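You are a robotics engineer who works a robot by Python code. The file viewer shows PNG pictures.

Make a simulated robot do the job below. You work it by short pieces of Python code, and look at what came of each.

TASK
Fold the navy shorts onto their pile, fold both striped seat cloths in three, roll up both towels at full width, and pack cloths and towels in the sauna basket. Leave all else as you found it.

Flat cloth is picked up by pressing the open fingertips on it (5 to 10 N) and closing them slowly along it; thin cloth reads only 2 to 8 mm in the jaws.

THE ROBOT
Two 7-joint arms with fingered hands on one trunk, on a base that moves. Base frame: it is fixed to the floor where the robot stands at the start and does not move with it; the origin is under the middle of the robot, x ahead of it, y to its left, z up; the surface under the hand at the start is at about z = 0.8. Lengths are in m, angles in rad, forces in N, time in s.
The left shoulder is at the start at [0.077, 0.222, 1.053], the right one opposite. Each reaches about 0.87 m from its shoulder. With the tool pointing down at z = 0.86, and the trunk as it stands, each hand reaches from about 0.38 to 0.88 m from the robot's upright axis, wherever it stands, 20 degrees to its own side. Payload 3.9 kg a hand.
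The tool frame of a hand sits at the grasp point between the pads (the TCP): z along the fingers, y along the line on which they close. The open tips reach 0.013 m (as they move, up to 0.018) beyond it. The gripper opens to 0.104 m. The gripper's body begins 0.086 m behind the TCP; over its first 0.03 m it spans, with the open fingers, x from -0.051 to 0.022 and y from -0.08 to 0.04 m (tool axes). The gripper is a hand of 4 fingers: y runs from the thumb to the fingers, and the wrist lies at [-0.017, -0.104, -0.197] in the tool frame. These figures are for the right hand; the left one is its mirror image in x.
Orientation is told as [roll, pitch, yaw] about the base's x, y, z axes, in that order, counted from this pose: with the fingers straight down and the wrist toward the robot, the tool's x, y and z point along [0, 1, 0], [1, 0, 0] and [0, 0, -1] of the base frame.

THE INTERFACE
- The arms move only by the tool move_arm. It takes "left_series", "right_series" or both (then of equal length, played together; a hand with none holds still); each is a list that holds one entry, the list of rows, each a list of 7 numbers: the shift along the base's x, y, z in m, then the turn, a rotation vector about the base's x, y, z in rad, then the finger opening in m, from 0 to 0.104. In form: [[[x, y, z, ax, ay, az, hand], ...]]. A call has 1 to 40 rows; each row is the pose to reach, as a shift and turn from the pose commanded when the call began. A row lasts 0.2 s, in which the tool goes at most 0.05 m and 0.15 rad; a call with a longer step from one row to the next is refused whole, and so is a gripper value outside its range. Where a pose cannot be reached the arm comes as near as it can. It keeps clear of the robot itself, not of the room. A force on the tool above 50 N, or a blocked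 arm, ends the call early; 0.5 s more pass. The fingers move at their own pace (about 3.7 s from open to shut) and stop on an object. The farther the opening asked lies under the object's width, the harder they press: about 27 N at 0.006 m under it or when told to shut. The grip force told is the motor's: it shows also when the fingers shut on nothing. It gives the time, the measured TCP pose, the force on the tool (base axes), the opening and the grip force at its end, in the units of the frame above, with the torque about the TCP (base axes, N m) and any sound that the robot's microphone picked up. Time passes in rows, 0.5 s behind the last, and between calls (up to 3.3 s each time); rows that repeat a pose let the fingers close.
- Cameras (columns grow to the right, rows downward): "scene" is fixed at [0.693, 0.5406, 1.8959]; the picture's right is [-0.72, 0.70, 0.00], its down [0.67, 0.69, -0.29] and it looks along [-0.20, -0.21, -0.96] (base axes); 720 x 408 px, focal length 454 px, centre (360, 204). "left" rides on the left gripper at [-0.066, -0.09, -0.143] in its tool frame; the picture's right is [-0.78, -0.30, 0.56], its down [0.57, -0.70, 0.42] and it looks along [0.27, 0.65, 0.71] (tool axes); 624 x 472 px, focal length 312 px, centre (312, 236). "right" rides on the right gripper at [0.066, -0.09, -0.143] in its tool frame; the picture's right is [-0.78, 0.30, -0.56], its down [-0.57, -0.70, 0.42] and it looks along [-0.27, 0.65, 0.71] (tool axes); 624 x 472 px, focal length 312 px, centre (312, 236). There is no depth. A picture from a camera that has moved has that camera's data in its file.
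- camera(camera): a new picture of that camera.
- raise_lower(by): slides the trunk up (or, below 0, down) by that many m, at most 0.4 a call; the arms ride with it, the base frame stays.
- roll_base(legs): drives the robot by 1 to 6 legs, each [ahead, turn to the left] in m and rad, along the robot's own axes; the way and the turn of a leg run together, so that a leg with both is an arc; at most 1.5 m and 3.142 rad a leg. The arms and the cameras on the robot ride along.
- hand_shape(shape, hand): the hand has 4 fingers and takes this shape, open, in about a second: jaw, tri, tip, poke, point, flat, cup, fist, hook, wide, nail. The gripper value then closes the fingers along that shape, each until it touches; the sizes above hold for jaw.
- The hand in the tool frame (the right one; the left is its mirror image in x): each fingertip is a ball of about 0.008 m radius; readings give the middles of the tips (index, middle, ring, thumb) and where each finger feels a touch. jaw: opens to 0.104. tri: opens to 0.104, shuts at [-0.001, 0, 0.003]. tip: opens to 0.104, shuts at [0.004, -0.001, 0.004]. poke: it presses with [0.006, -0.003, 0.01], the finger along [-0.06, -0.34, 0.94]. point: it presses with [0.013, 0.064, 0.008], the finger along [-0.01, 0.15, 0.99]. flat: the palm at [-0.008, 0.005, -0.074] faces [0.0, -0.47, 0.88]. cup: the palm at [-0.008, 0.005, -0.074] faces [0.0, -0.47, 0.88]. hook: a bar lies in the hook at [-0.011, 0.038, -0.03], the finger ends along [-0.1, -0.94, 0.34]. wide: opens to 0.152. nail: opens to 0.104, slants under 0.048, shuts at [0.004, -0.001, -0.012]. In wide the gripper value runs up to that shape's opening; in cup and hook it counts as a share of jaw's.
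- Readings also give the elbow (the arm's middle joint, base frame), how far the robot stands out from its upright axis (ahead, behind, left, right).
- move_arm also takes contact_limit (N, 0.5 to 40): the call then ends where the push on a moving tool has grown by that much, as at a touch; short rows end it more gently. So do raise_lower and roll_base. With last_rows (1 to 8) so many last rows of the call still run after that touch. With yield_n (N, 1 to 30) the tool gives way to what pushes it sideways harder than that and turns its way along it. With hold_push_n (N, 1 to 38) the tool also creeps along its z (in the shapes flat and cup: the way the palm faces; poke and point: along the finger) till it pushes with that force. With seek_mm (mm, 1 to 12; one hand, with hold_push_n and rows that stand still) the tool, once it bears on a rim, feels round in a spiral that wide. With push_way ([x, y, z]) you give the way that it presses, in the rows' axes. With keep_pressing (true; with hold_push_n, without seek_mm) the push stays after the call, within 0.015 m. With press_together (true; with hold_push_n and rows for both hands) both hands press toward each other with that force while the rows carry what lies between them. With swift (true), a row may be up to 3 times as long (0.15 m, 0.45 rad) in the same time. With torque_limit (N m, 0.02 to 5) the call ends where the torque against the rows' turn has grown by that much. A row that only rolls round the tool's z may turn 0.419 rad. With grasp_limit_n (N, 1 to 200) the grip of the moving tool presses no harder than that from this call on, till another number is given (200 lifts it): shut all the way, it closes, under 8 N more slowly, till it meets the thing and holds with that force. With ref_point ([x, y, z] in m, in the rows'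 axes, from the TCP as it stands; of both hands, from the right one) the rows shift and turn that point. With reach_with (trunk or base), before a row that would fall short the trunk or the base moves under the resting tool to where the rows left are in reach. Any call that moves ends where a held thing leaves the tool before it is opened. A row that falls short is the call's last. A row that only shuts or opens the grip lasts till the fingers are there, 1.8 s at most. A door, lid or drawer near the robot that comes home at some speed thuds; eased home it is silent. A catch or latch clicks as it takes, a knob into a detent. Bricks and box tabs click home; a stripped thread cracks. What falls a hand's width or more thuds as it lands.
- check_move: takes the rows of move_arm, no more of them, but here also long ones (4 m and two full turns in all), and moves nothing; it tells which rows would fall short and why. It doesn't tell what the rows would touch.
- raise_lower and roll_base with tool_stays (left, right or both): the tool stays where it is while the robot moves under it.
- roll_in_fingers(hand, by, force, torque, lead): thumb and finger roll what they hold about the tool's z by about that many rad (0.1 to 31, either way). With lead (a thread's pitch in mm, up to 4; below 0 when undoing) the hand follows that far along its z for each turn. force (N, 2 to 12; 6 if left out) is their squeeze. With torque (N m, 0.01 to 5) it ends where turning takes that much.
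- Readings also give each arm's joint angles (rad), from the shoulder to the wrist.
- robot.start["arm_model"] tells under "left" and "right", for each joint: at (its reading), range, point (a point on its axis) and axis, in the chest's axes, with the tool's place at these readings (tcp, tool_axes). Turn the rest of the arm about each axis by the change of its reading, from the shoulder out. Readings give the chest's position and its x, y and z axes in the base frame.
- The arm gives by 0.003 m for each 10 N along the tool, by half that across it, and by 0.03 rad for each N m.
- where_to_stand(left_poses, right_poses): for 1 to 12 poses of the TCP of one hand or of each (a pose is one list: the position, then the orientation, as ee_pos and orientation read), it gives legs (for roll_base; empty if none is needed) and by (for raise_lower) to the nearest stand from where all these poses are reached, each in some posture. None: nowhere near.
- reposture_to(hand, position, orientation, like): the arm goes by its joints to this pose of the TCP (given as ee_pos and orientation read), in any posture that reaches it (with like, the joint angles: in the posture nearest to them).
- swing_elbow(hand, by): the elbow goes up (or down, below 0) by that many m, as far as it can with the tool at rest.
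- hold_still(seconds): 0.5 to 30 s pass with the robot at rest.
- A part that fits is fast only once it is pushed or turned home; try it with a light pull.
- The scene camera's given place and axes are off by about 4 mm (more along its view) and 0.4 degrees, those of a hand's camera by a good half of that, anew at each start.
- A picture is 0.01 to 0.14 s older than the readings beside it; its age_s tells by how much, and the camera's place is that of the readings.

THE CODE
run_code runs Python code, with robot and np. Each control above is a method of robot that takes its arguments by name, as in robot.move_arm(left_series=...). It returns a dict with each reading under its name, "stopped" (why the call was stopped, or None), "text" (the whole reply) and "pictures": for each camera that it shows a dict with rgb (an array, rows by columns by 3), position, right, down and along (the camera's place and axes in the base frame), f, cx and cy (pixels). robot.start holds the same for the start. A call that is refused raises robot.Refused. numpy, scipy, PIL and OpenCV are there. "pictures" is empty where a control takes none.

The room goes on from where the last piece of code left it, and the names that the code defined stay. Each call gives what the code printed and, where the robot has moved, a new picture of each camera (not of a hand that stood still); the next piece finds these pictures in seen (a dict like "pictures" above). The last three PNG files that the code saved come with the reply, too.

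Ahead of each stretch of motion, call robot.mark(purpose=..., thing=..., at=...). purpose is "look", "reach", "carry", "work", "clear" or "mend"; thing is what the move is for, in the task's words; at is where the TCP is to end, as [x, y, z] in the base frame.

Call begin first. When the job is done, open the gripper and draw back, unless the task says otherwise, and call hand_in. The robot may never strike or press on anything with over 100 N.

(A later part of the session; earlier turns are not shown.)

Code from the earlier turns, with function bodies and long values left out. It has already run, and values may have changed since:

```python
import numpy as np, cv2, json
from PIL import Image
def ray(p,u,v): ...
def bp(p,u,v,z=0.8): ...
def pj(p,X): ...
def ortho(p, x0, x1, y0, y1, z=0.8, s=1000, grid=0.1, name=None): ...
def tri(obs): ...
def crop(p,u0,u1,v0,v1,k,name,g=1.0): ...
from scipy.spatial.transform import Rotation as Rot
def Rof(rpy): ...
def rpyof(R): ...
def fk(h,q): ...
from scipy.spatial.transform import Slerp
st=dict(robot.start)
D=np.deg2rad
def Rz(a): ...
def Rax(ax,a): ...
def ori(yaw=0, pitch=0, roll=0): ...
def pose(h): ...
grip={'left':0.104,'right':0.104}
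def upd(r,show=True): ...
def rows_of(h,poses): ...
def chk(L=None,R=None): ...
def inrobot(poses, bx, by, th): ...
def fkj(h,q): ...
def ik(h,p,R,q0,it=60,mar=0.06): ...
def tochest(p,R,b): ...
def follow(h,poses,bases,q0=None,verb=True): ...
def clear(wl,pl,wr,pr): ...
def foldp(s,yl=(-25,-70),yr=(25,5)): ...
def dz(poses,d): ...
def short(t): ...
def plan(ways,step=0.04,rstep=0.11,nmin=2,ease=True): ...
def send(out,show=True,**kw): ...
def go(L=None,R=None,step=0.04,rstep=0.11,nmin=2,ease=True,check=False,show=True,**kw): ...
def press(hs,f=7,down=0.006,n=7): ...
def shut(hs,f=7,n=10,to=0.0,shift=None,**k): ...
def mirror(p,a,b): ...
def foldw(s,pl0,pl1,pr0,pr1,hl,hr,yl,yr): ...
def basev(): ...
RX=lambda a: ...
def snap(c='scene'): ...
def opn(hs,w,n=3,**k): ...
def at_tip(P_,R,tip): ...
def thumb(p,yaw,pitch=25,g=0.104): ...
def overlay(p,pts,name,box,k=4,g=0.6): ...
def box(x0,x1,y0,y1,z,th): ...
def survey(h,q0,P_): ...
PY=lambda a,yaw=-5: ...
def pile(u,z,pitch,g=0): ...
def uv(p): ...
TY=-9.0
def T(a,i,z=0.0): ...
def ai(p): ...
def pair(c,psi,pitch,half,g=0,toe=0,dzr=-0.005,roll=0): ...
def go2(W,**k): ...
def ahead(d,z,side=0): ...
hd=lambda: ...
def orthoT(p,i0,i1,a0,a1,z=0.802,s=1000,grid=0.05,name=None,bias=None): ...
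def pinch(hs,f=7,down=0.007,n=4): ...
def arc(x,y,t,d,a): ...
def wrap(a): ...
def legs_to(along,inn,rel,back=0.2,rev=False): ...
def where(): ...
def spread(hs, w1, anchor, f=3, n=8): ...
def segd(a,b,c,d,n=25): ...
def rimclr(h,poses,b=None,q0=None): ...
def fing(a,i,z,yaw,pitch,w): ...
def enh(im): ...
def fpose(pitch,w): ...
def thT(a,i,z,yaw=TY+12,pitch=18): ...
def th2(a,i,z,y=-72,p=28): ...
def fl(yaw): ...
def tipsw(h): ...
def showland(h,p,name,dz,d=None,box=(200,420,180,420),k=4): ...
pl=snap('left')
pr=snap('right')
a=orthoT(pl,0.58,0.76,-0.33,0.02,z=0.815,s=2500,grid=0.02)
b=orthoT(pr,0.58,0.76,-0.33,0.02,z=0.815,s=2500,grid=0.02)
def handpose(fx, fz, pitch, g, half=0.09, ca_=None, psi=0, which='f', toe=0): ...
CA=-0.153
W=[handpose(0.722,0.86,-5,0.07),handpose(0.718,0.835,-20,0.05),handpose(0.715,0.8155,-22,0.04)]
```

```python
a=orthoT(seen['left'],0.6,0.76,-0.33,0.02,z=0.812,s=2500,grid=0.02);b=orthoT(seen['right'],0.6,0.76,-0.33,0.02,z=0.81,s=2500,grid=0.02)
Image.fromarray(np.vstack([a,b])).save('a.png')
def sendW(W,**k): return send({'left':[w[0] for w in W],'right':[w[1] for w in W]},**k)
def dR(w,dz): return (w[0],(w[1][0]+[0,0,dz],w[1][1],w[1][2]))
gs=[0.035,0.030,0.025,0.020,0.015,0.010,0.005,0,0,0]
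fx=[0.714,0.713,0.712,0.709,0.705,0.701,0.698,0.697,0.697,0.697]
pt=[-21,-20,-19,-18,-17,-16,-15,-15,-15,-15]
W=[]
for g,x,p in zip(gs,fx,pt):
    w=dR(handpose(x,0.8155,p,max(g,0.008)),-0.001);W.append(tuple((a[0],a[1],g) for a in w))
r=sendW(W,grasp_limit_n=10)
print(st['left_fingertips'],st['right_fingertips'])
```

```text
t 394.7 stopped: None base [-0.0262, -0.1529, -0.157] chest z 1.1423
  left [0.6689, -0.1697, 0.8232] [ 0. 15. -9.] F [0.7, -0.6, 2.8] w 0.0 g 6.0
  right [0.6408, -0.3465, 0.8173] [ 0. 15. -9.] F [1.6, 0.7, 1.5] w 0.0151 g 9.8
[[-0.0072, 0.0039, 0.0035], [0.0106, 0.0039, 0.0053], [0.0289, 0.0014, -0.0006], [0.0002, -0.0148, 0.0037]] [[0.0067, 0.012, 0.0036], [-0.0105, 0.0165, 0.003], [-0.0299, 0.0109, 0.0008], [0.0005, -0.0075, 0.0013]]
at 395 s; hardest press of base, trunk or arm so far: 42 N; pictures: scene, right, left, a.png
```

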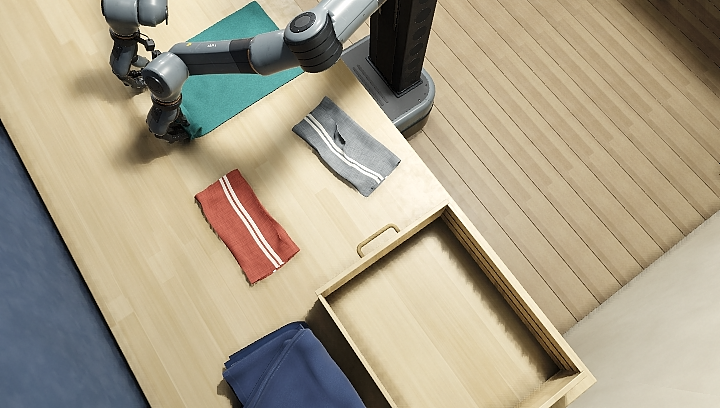

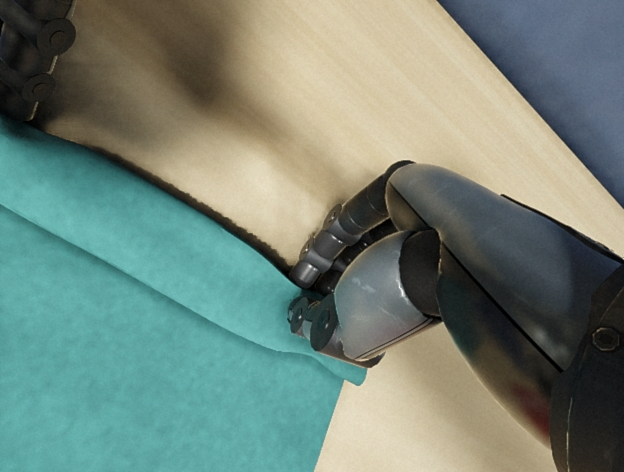

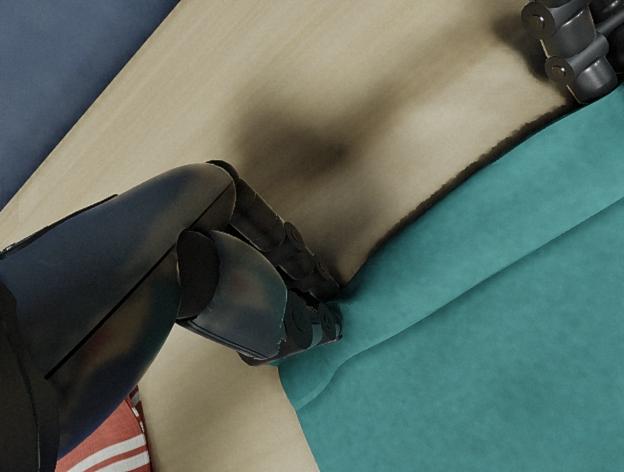

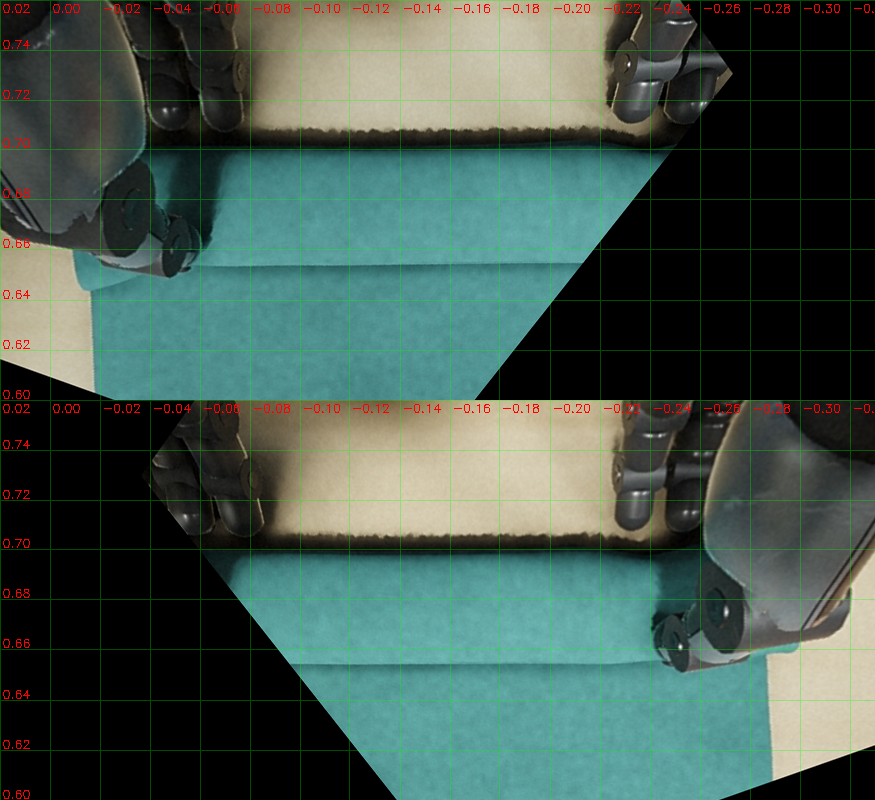

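```python
crop(seen['left'],240,420,220,430,5,'a.png',0.5)
crop(seen['right'],220,400,210,420,5,'b.png',0.6)
crop(seen['scene'],100,240,40,170,7,'c.png',0.6)
print(r['text'])
```

```text
time_s: 394.7
left_ee_pos: [0.6689, -0.1697, 0.8232]
left_orientation: [0.002, 0.264, -0.154]
left_force: [0.7, -0.6, 2.8]
left_mean force: [0.61, -0.26, 2.92]
left_moment: [0.03, 0.06, -0.01]
left_gripper_width: 0.0
left_grip_force: 6.0
left_shape: jaw
left_fingertips: [[-0.0072, 0.0039, 0.0035], [0.0106, 0.0039, 0.0053], [0.0289, 0.0014, -0.0006], [0.0002, -0.0148, 0.0037]]
left_joint angles: [1.484, 0.674, -1.71, 1.304, 1.361, -0.934, 1.073]
left_elbow: [0.3851, 0.0871, 1.156]
right_ee_pos: [0.6408, -0.3465, 0.8173]
right_orientation: [0.005, 0.264, -0.159]
right_force: [1.6, 0.7, 1.5]
right_mean force: [1.59, 0.62, 1.72]
right_moment: [0.0, 0.05, 0.0]
right_gripper_width: 0.0151
right_grip_force: 9.8
right_shape: jaw
right_fingertips: [[0.0067, 0.012, 0.0036], [-0.0105, 0.0165, 0.003], [-0.0299, 0.0109, 0.0008], [0.0005, -0.0075, 0.0013]]
right_joint angles: [1.421, 0.661, -1.628, 1.286, 1.3, -0.967, 1.061]
right_elbow: [0.2882, -0.5071, 1.139]
left joints allow a turn about the tool's z of: [1.047, -0.524]
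right joints allow a turn about the tool's z of: [0.524, -1.047]
trunk travel left (down, up): [-0.595, 0.345]
robot x, y, heading: [-0.0262, -0.1529, -0.157]
stands out: [0.75, 0.24, 0.38, 0.38]
chest position: [-0.0274, -0.1511, 1.1423]
chest axes: [[0.9874, -0.1584, 0.0002], [0.1584, 0.9874, 0.0], [-0.0002, 0.0001, 1.0]]
hardest press of base, trunk or arm so far: 42 N
stops so far: 1
at 395 s; hardest press of base, trunk or arm so far: 42 N; pictures: a.png, b.png, c.png
```

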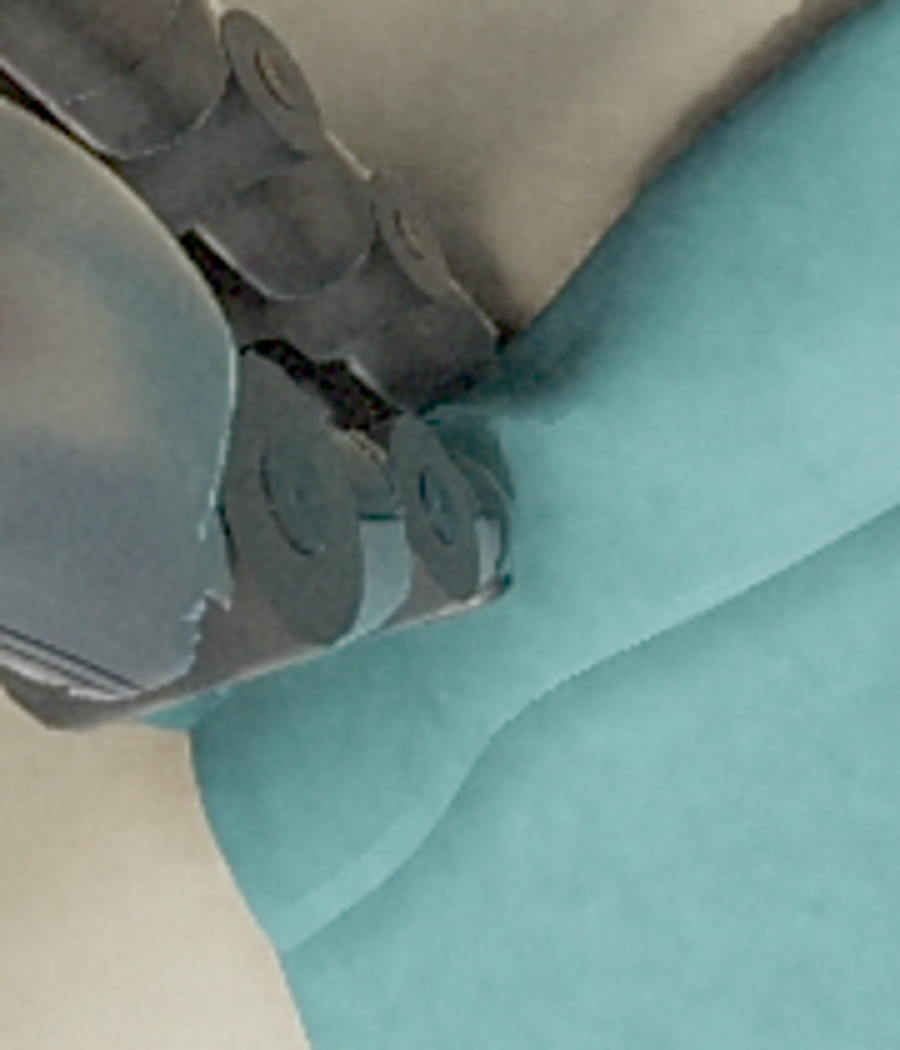

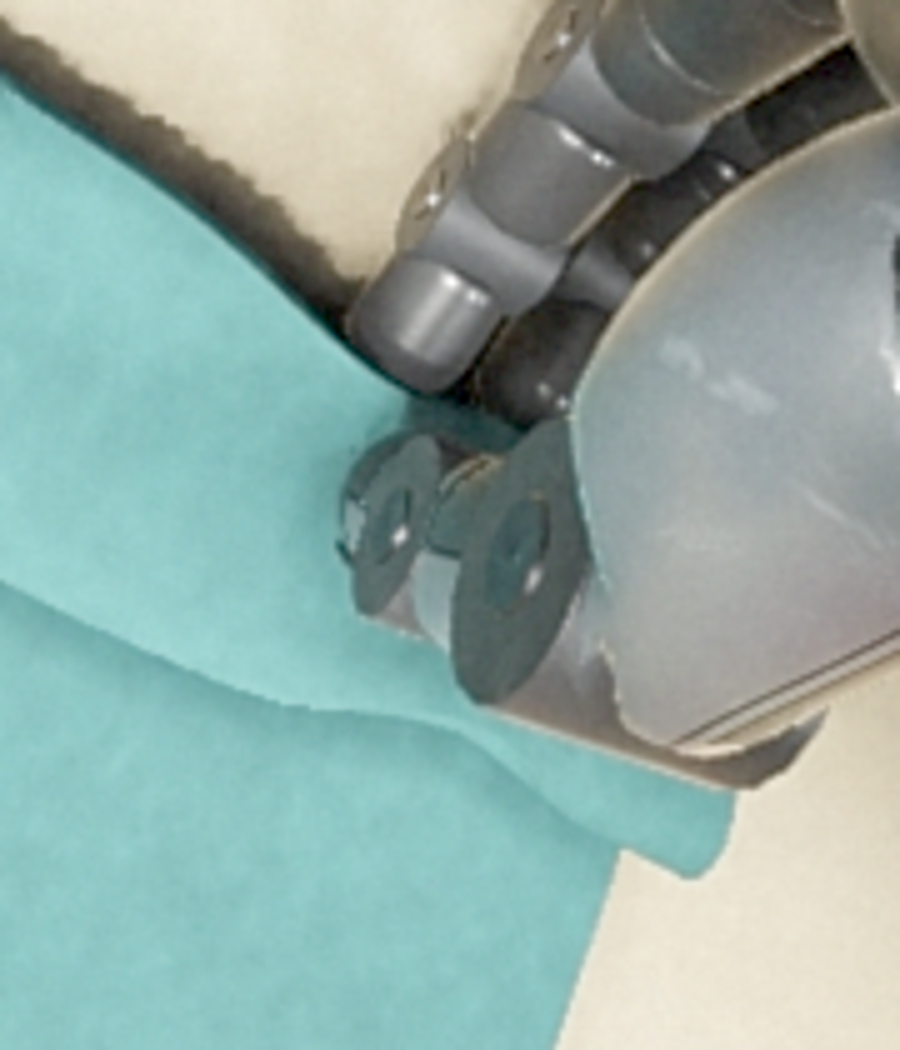

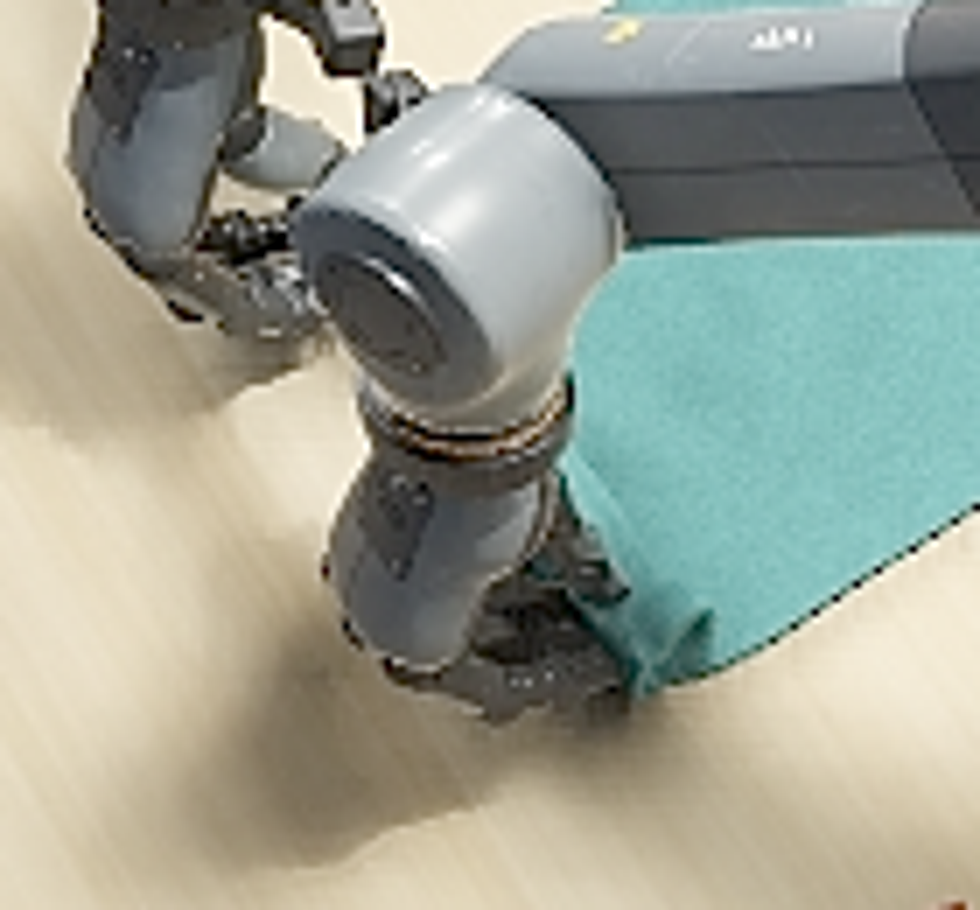

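```python
def hp(fx,fz,pitch,g,which='f',half=0.072,roll=-8,psi=0,a=None,gc=None,dzr=-0.006):
    p=D(pitch);y=(g/2+0.008) if which=='f' else -(g/2+0.009);z=0.004 if which=='f' else 0.003
    if which=='c':y=z=0
    dx=y*np.cos(p)+z*np.sin(p);dz=y*np.sin(p)-z*np.cos(p)
    f,l=fl(psi);a=(CA if a is None else a)
    return pair(T(a-dx*f[0],fx-dx*f[1],fz-dz),TY+psi,pitch,half,g=g if gc is None else gc,roll=roll,dzr=dzr)
robot.mark(purpose='mend',thing='teal towel',at=T(-0.081,0.674,0.822).tolist())
W=[hp(0.703,0.821,-17,0.018,half=0.09,roll=0),hp(0.712,0.824,-17,0.042,half=0.085,roll=-2),hp(0.713,0.824,-10,0.06),hp(0.713,0.8175,-3,0.06)]
go2(W,check='only')
r=go2(W,nmin=14,ease=False,check=True)
```

```text
CHECK 4 every row is in reach
t 397.9 stopped: None base [-0.0263, -0.1529, -0.157] chest z 1.1437
  left [0.6544, -0.1849, 0.8226] [-8.  3. -9.] F [-0.4, 0.0, 0.8] w 0.0594 g 0.1
  right [0.6307, -0.328, 0.8168] [ 8.  3. -9.] F [0.5, 0.3, -0.7] w 0.0592 g 0.1
  NOTE ['left_touch: [-, [0.0158, 0.0364, 0.0132], -, -]']
at 398 s; hardest press of base, trunk or arm so far: 42 N; pictures: scene, right, left
```

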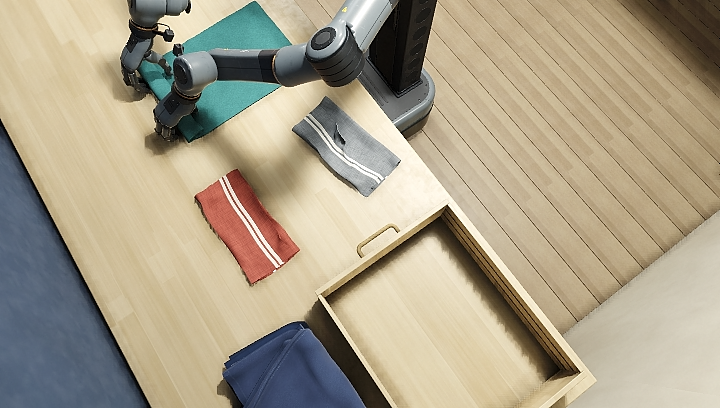

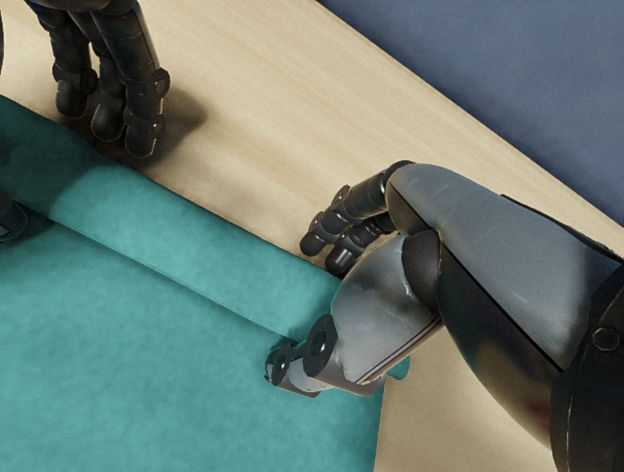

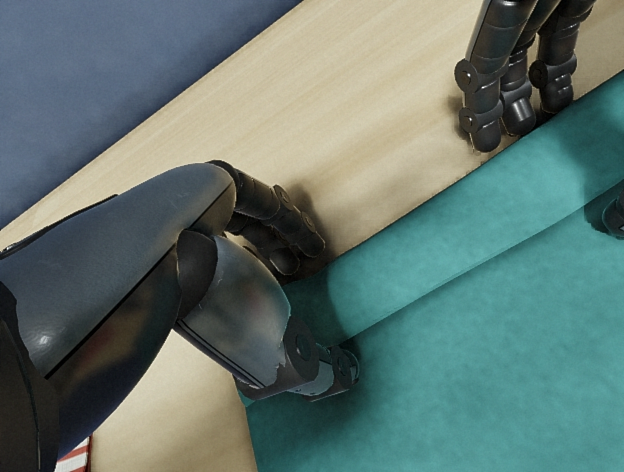

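```python
robot.mark(purpose='work',thing='teal towel',at=T(-0.081,0.676,0.822).tolist())
W=[]
for g in list(np.linspace(0.055,0.018,8))+[0.018]:
    W.append(hp(0.677,0.8225,-2,g,which='c',dzr=-0.007))
r=sendW(W,grasp_limit_n=10)
print(st['left_fingertips'],st['right_fingertips'])
```

```text
t 402.2 stopped: None base [-0.0263, -0.1529, -0.157] chest z 1.1436
  left [0.6561, -0.1868, 0.8228] [-8.  2. -9.] F [0.1, -0.4, 1.6] w 0.0176 g 6.2
  right [0.6342, -0.327, 0.8157] [ 8.  2. -9.] F [0.6, 0.8, -0.1] w 0.0145 g 2.6
[[-0.0086, 0.0152, 0.0032], [0.0109, 0.0165, 0.0028], [0.0308, 0.0128, 0.0006], [-0.0005, -0.0088, 0.0004]] [[0.0086, 0.0139, 0.0037], [-0.0113, 0.0148, 0.0033], [-0.0301, 0.0121, 0.0009], [0.001, -0.0108, 0.0022]]
at 402 s; hardest press of base, trunk or arm so far: 42 N; pictures: scene, right, left
```

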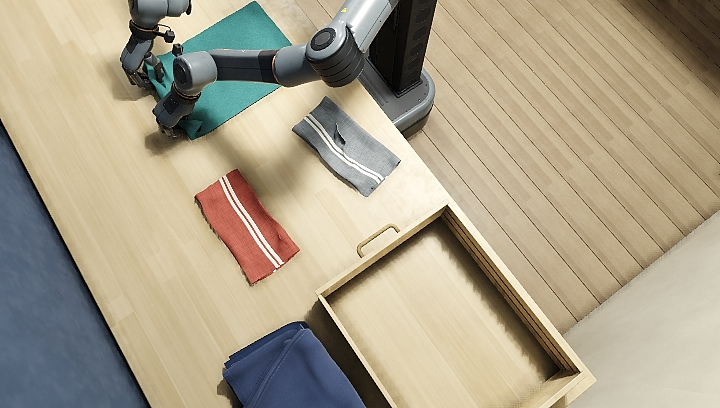

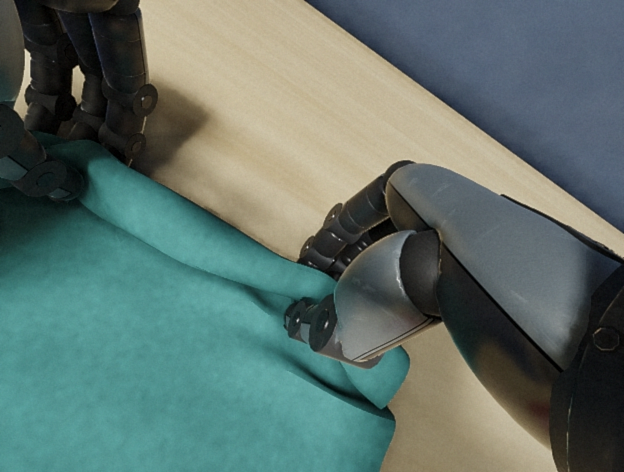

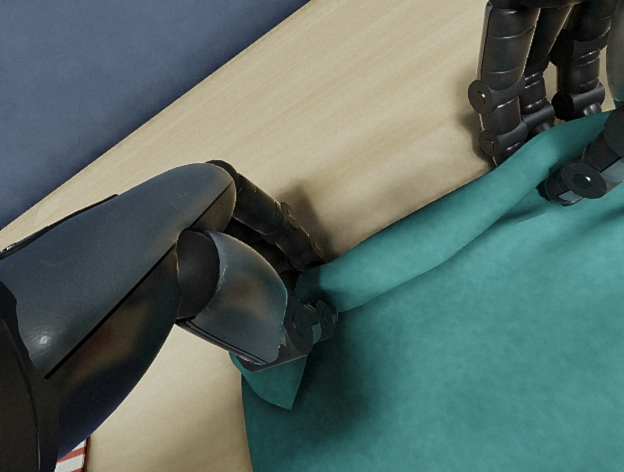

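```python
crop(seen['left'],200,624,80,440,2,'a.png',0.6)
crop(seen['right'],0,440,100,460,2,'b.png',0.6)
crop(seen['scene'],100,320,0,170,5,'c.png',0.6)
```

```text
at 402 s; hardest press of base, trunk or arm so far: 42 N; pictures: a.png, b.png, c.png
```

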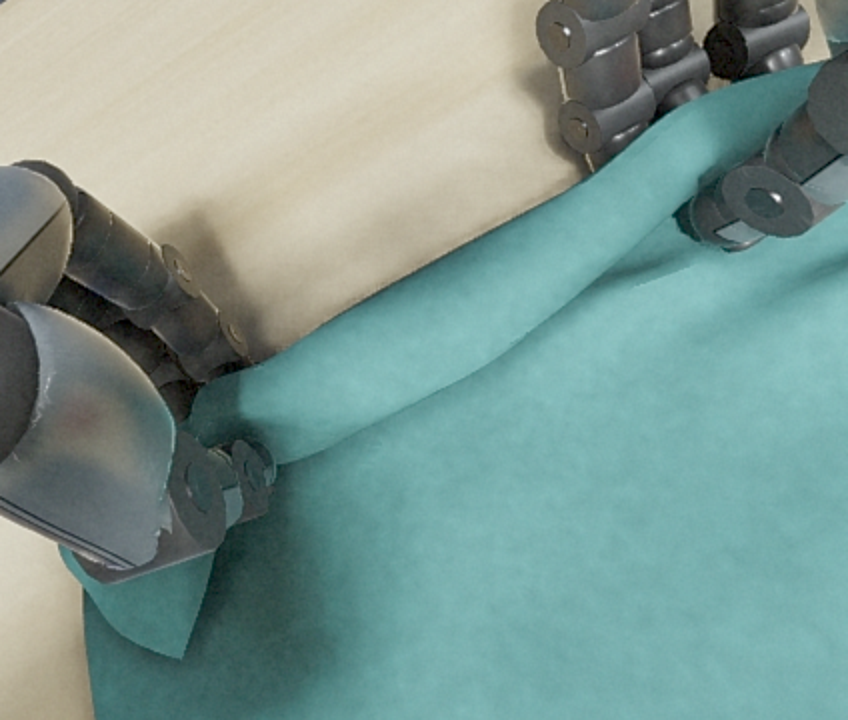

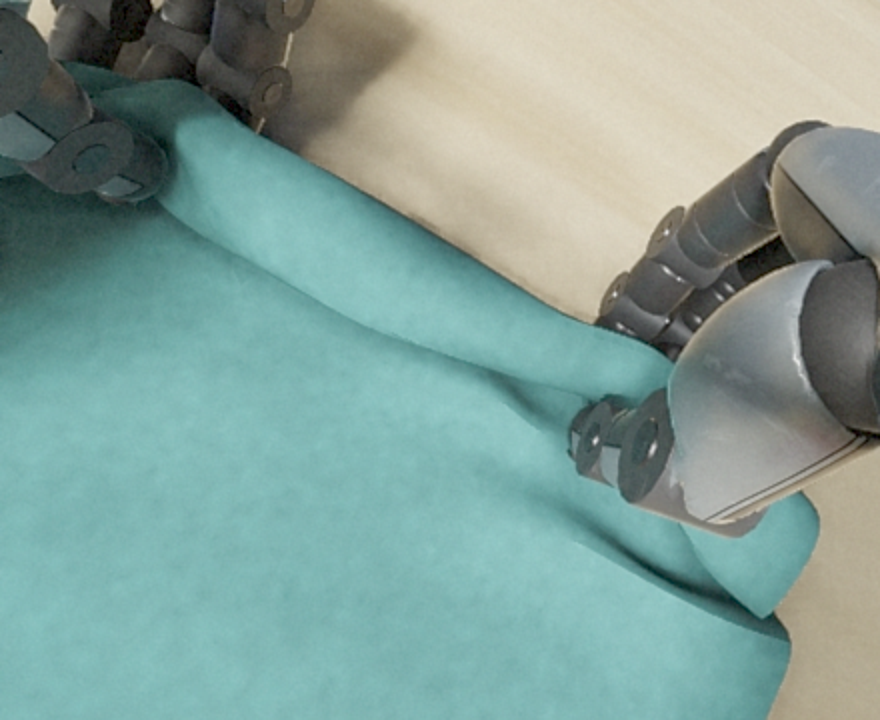

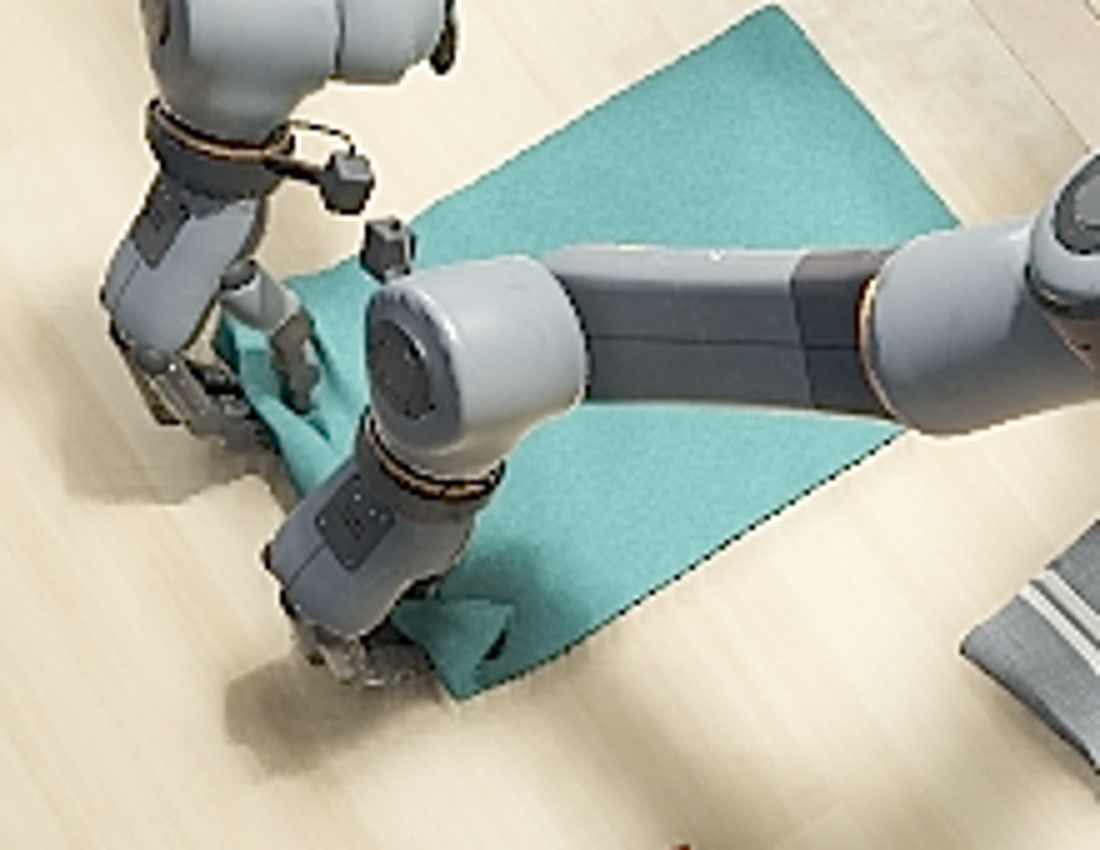

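```python
W=[hp(0.679,0.830,12,0.012,which='c',half=0.073),hp(0.678,0.835,27,0.012,which='c',half=0.074),hp(0.672,0.835,41,0.012,which='c',half=0.074)]
r=go2(W,rstep=0.09,check=True)
print(st['left_fingertips'],st['right_fingertips'])
```

```text
t 406.0 stopped: None base [-0.0263, -0.1529, -0.157] chest z 1.1434
  left [0.6521, -0.1826, 0.835] [ -8. -41.  -9.] F [-0.5, -1.9, -1.5] w 0.0086 g 0.1
  right [0.6288, -0.3297, 0.8284] [  8. -41.  -9.] F [0.4, 0.3, -0.3] w 0.0057 g 0.6
[[-0.0075, 0.0112, 0.0025], [0.0107, 0.0137, 0.004], [0.0294, 0.0075, 0.0], [-0.001, -0.014, 0.0034]] [[0.0078, 0.012, 0.005], [-0.0111, 0.0108, 0.0046], [-0.0304, 0.0049, 0.0016], [0.0002, -0.0134, 0.0027]]
at 406 s; hardest press of base, trunk or arm so far: 42 N; pictures: scene, right, left
```

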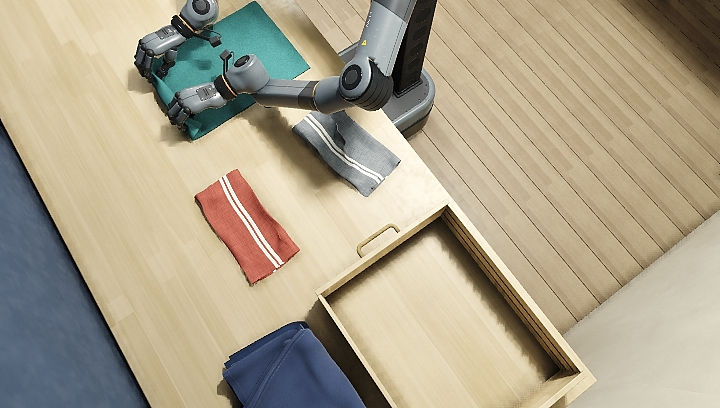

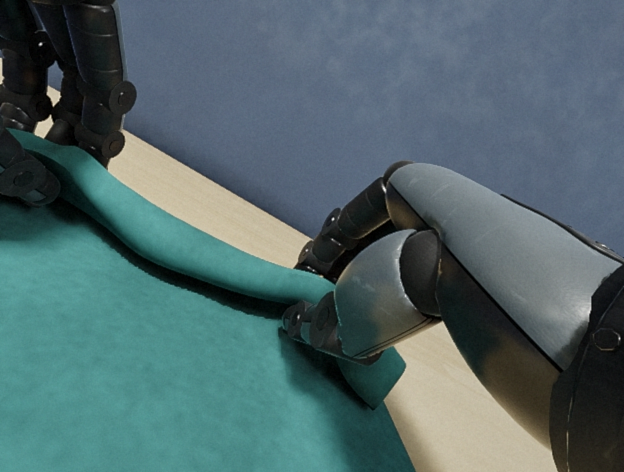

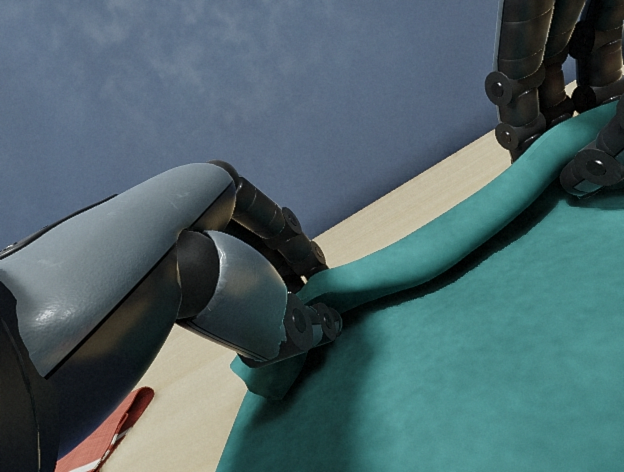

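```python
W=[]
for g,x,z in [(0.018,0.681,0.840),(0.024,0.677,0.839),(0.030,0.673,0.838),(0.036,0.669,0.836),(0.042,0.665,0.835),(0.048,0.661,0.834),(0.052,0.658,0.834)]:
    pt=np.rad2deg(np.arcsin((z-0.8225)/(g+0.017)));W.append((x,z,pt,g))
# limit pitch rate
pp=41;W2=[]
for x,z,pt,g in W:
    pp=max(pt,pp-7);W2.append(hp(x,z,pp,g,half=0.074));print(round(pp,1),end=' ')
r=sendW(W2)
```

```text
34 27 20 14.8 12.2 10.2 9.6 t 408.0 stopped: None base [-0.0263, -0.1529, -0.157] chest z 1.1425
  left [0.6036, -0.175, 0.8318] [ -8. -10.  -9.] F [-0.2, -0.5, -0.6] w 0.0506 g 0.1
  right [0.581, -0.3217, 0.8265] [  8. -10.  -9.] F [0.4, 0.2, 0.0] w 0.0485 g 0.1
at 408 s; hardest press of base, trunk or arm so far: 42 N; pictures: scene, right, left
```

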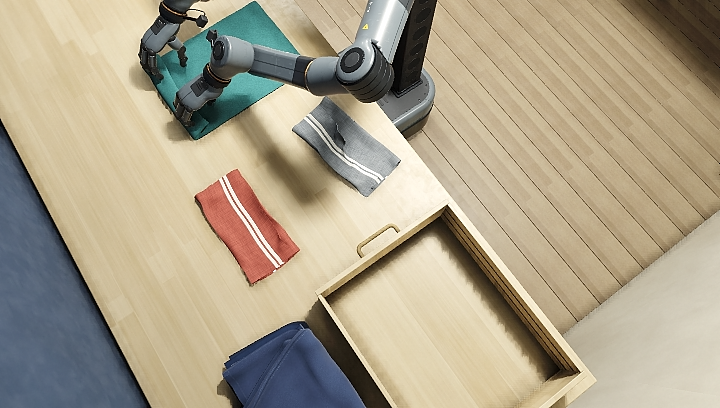

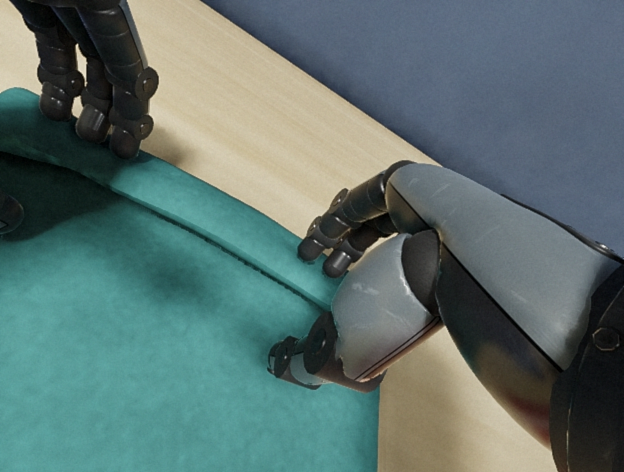

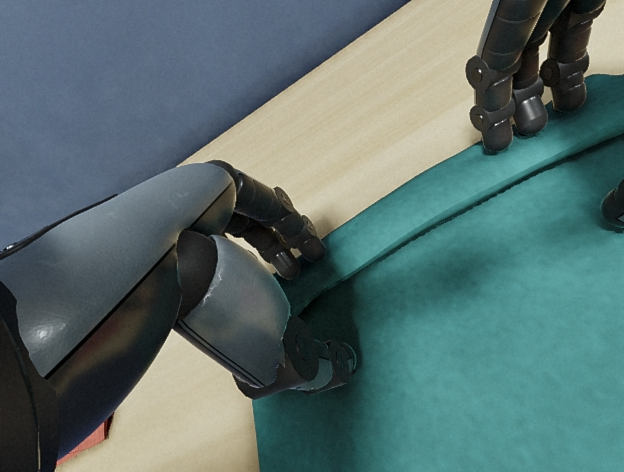

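```python
def view(i0,i1,z=0.818,name='a.png',a0=None,a1=None,s=2300,pics=None):
    pics=pics or seen;a0=CA-0.18 if a0 is None else a0;a1=CA+0.18 if a1 is None else a1
    ims=[orthoT(pics['left'],i0,i1,a0,a1,z=z+0.003,s=s,grid=0.02),orthoT(pics['right'],i0,i1,a0,a1,z=z-0.003,s=s,grid=0.02)]
    if 'scene' in pics:ims.append(orthoT(pics['scene'],i0,i1,a0,a1,z=z,s=s,grid=0.02))
    im=np.vstack(ims);Image.fromarray(((im/255.)**0.75*255).astype(np.uint8)).save(name)
view(0.59,0.73)
crop(seen['scene'],120,230,40,150,9,'c.png',0.6)
```

```text
at 408 s; hardest press of base, trunk or arm so far: 42 N; pictures: a.png, c.png
```

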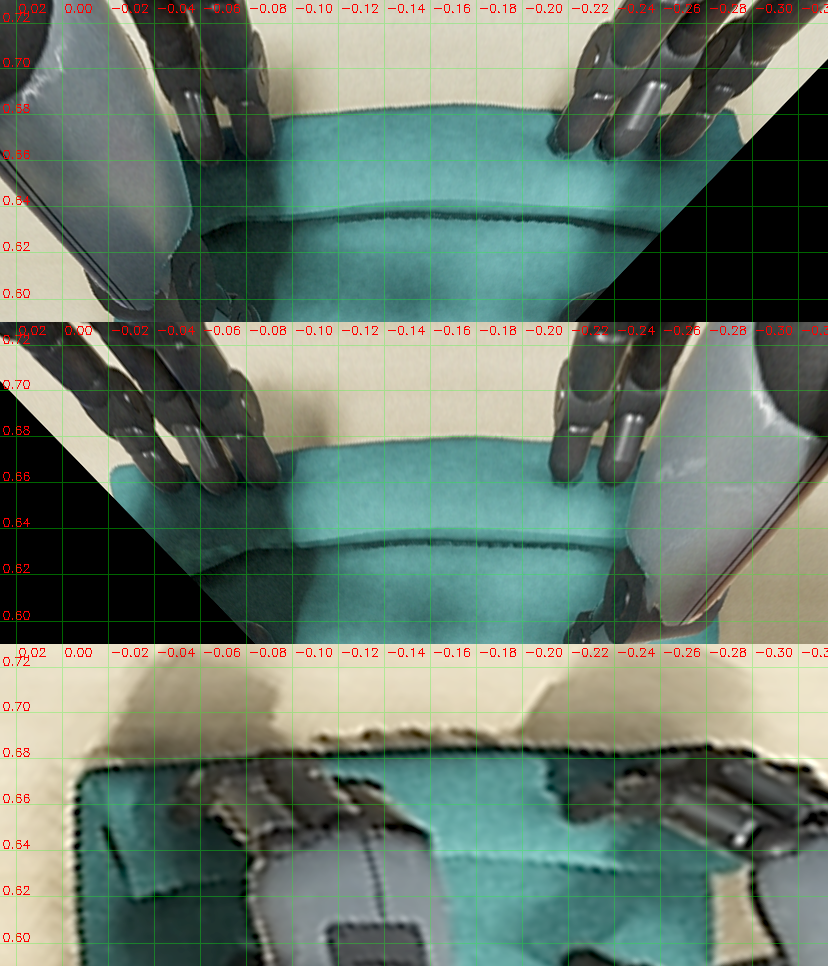

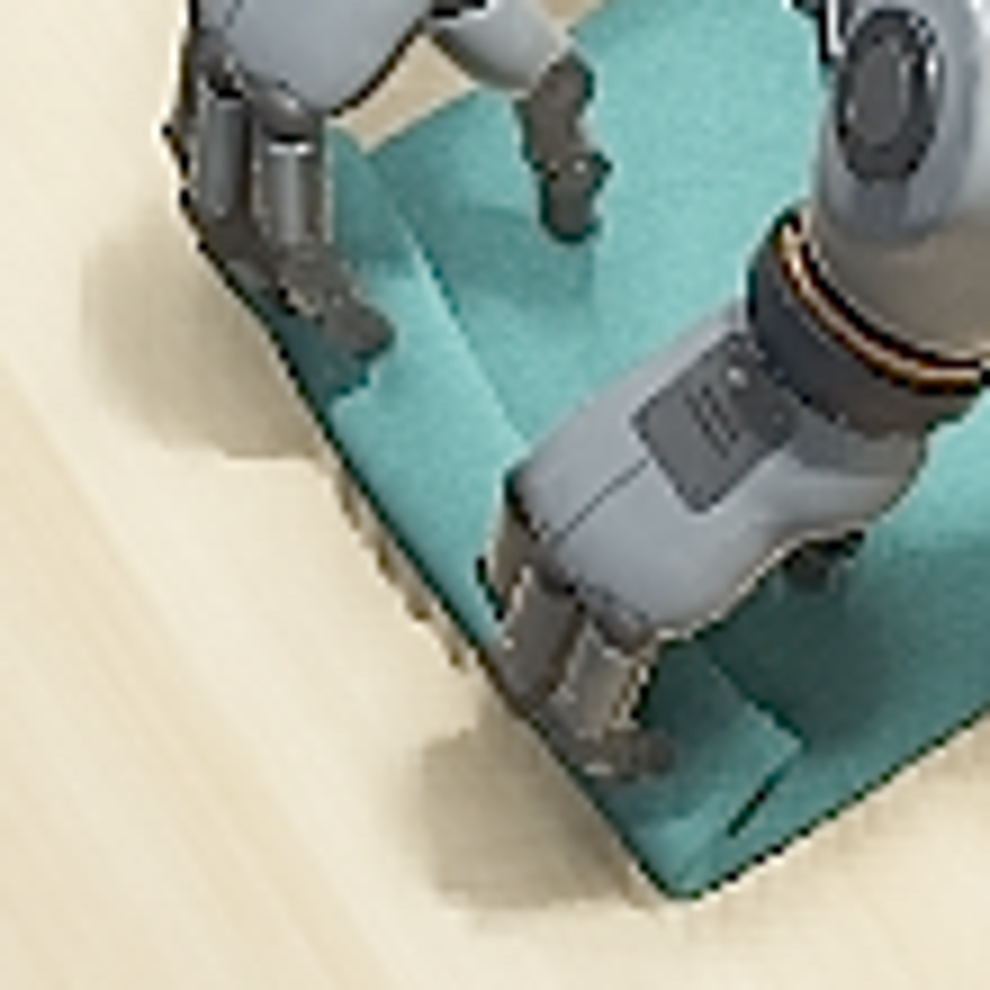

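```python
def tips2(fx,fz,tx,tz,**k):
    d=np.hypot(fx-tx,fz-tz);pt=np.rad2deg(np.arctan2(fz-tz,fx-tx))
    return hp(fx,fz,pt,min(0.104,max(0,d-0.017)),**k)
def resamp(W,dg=0.0055,dp=0.02,dr=0.13):
    # W: list of pair waypoints -> rows, timed by the slowest of opening, shift and turn
    cur=[(*pose(h),grip[h]) for h in('left','right')];P=[tuple(cur)]+list(W);dur=[]
    for a,b in zip(P[:-1],P[1:]):
        dur.append(max(max(abs(b[i][2]-a[i][2])/dg,np.linalg.norm(b[i][0]-a[i][0])/dp,Rot.from_matrix(b[i][1]@a[i][1].T).magnitude()/dr,0.2) for i in(0,1)))
    Tt=np.r_[0,np.cumsum(dur)];N=int(np.ceil(Tt[-1]));t=np.minimum(np.arange(1,N+1)/N*Tt[-1],Tt[-1]);out=[]
    for i in(0,1):
        Pp=np.stack([np.interp(t,Tt,[w[i][0][k] for w in P]) for k in range(3)],1)
        Rs=Slerp(Tt,Rot.from_matrix([w[i][1] for w in P]))(t).as_matrix();G=np.interp(t,Tt,[w[i][2] for w in P])
        out.append(list(zip(Pp,Rs,G)))
    return list(zip(*out))
def run(W,check=True,**k):
    kk={a:k.pop(a) for a in('dg','dp','dr') if a in k};X=resamp(W,**kk)
    if check:
        t=short(chk([x[0] for x in X][:40],[x[1] for x in X][:40]))
        if check=='only' or 'every row' not in t:print('CHECK',len(X),t);return None
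    return sendW(X,**k)
CA=-0.15;K=dict(half=0.085,roll=-3,dzr=-0.006)
W=[tips2(0.660,0.846,0.590,0.838,**K),tips2(0.690,0.843,0.615,0.842,**K),tips2(0.696,0.8165,0.619,0.8215,**K),
   tips2(0.681,0.8165,0.627,0.8215,**K)]
for th,d in((10,0.052),(25,0.050),(38,0.049),(49,0.048)):
    W.append(tips2(0.628+d*np.cos(D(th)),0.8225+d*np.sin(D(th)),0.628,0.8225,**K))
print([ai(w[0][0]) for w in W])
robot.mark(purpose='work',thing='teal towel',at=W[-1][0][0].tolist())
r=run(W)
```

```text
[array([-0.065,  0.625,  0.846]), array([-0.065,  0.653,  0.847]), array([-0.065,  0.659,  0.823]), array([-0.065,  0.655,  0.823]), array([-0.065,  0.654,  0.831]), array([-0.065,  0.65 ,  0.837]), array([-0.065,  0.646,  0.841]), array([-0.065,  0.641,  0.844])]
t 411.7 stopped: None base [-0.0263, -0.1529, -0.157] chest z 1.1427
  left [0.6235, -0.1648, 0.845] [ -3. -49.  -9.] F [-0.4, -1.5, -1.9] w 0.0302 g 0.1
  right [0.5964, -0.3319, 0.8372] [  3. -49.  -9.] F [0.5, 0.3, -0.8] w 0.0304 g 0.1
at 412 s; hardest press of base, trunk or arm so far: 42 N; pictures: scene, right, left
```

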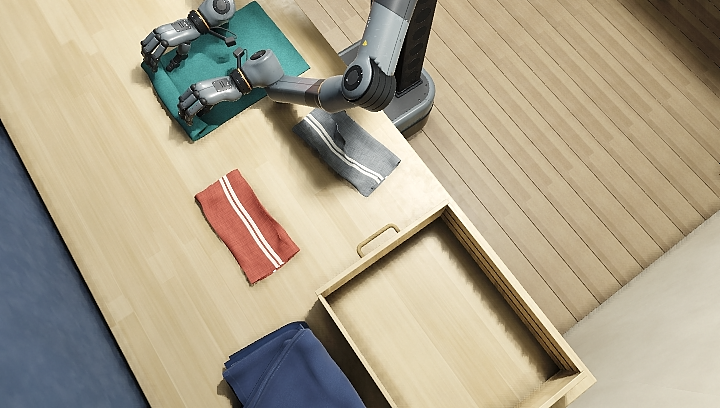

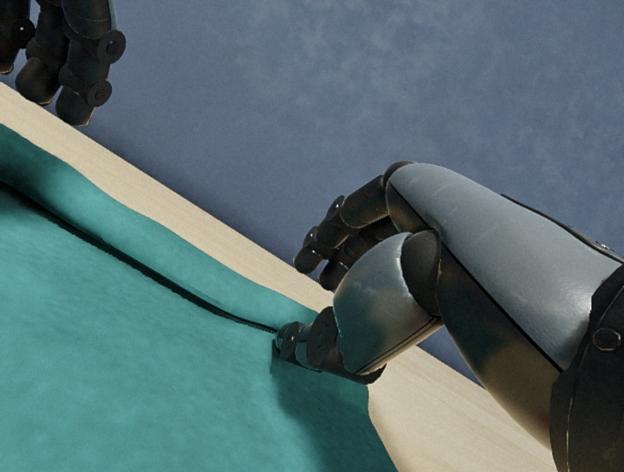

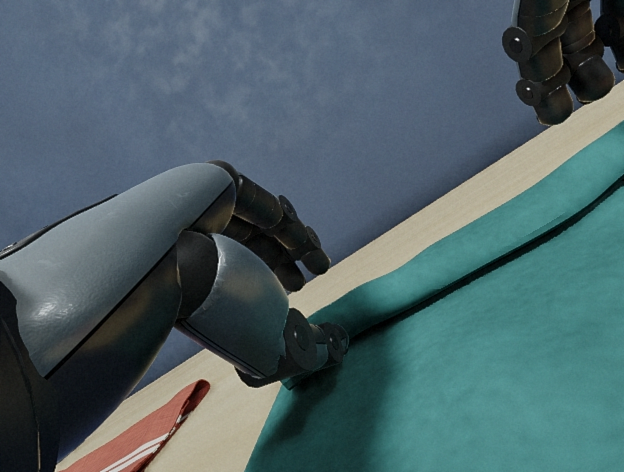

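```python
orthoT(seen['scene'],0.28,0.74,-0.33,0.03,z=0.815,s=2000,grid=0.02,name='b.png');
robot.mark(purpose='work',thing='teal towel',at=T(-0.065,0.655,0.823).tolist())
W=[tips2(0.688,0.838,0.622,0.8235,**K),tips2(0.694,0.8165,0.621,0.8215,**K),
   tips2(0.671,0.8165,0.638,0.8205,**K),tips2(0.671,0.8165,0.638,0.8205,**K)]
r=run(W,grasp_limit_n=10)
print(st['left_fingertips'],st['right_fingertips'])
```

```text
t 415.2 stopped: None base [-0.0263, -0.1529, -0.157] chest z 1.146
  left [0.6367, -0.1663, 0.8226] [-3.  7. -9.] F [-0.3, -0.3, 0.4] w 0.0187 g 9.6
  right [0.6109, -0.3348, 0.8176] [ 3.  6. -9.] F [0.4, 0.8, 1.4] w 0.0221 g 10.3
[[-0.0084, 0.015, 0.0029], [0.0104, 0.0155, 0.0036], [0.0306, 0.0139, 0.0019], [-0.0003, -0.0105, 0.0012]] [[0.0076, 0.0151, 0.0019], [-0.0111, 0.0175, 0.0037], [-0.031, 0.015, -0.0006], [0.0006, -0.0105, -0.0002]]
at 415 s; hardest press of base, trunk or arm so far: 42 N; pictures: scene, right, left, b.png
```

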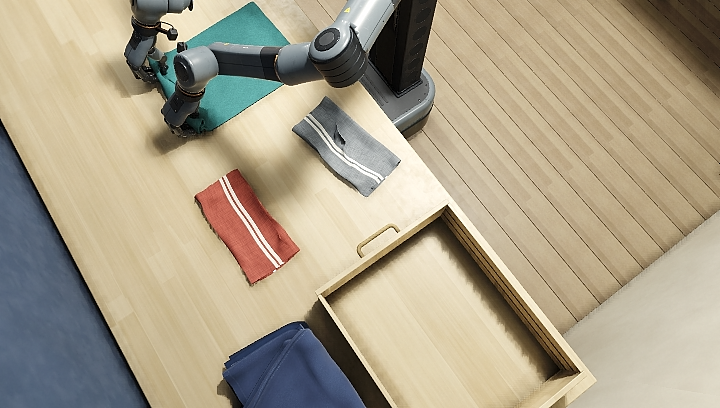

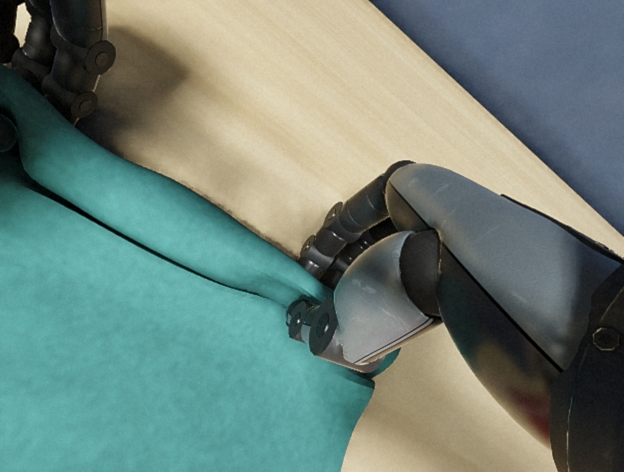

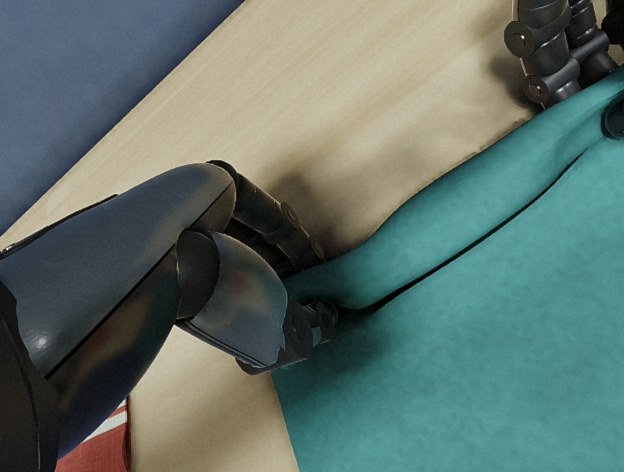

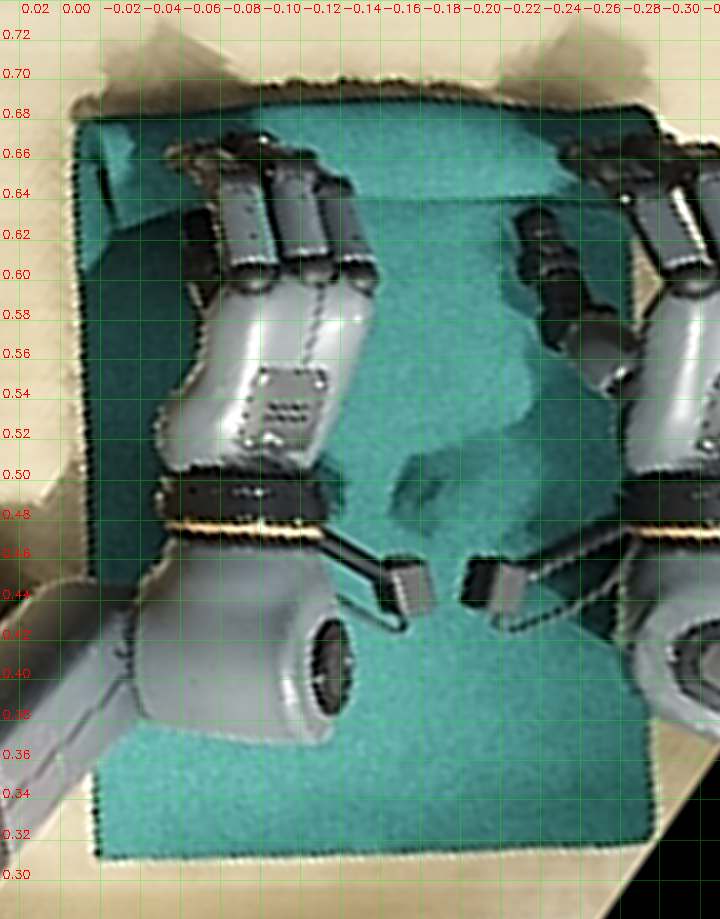

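```python
K2=dict(half=0.087,roll=-3,dzr=-0.006,which='c')
W=[hp(0.656,0.831,12,0.012,**K2),hp(0.654,0.837,30,0.012,**K2),hp(0.645,0.838,49,0.012,**K2)]
r=run(W,dr=0.11)
print(st['left_fingertips'],st['right_fingertips'])
```

```text
t 417.7 stopped: None base [-0.0263, -0.1529, -0.157] chest z 1.1431
  left [0.6274, -0.1628, 0.8374] [ -3. -49.  -9.] F [-0.6, -1.7, -1.7] w 0.0122 g 1.7
  right [0.5999, -0.3346, 0.8316] [  3. -49.  -9.] F [0.2, 0.4, -0.7] w 0.0105 g 0.3
[[-0.0077, 0.0125, 0.0037], [0.0116, 0.0126, 0.004], [0.0306, 0.0075, 0.0], [0.0, -0.0126, 0.0027]] [[0.0071, 0.0119, 0.0041], [-0.0107, 0.0115, 0.004], [-0.0298, 0.0072, 0.0013], [0.0, -0.013, 0.0023]]
at 418 s; hardest press of base, trunk or arm so far: 42 N; pictures: scene, right, left
```

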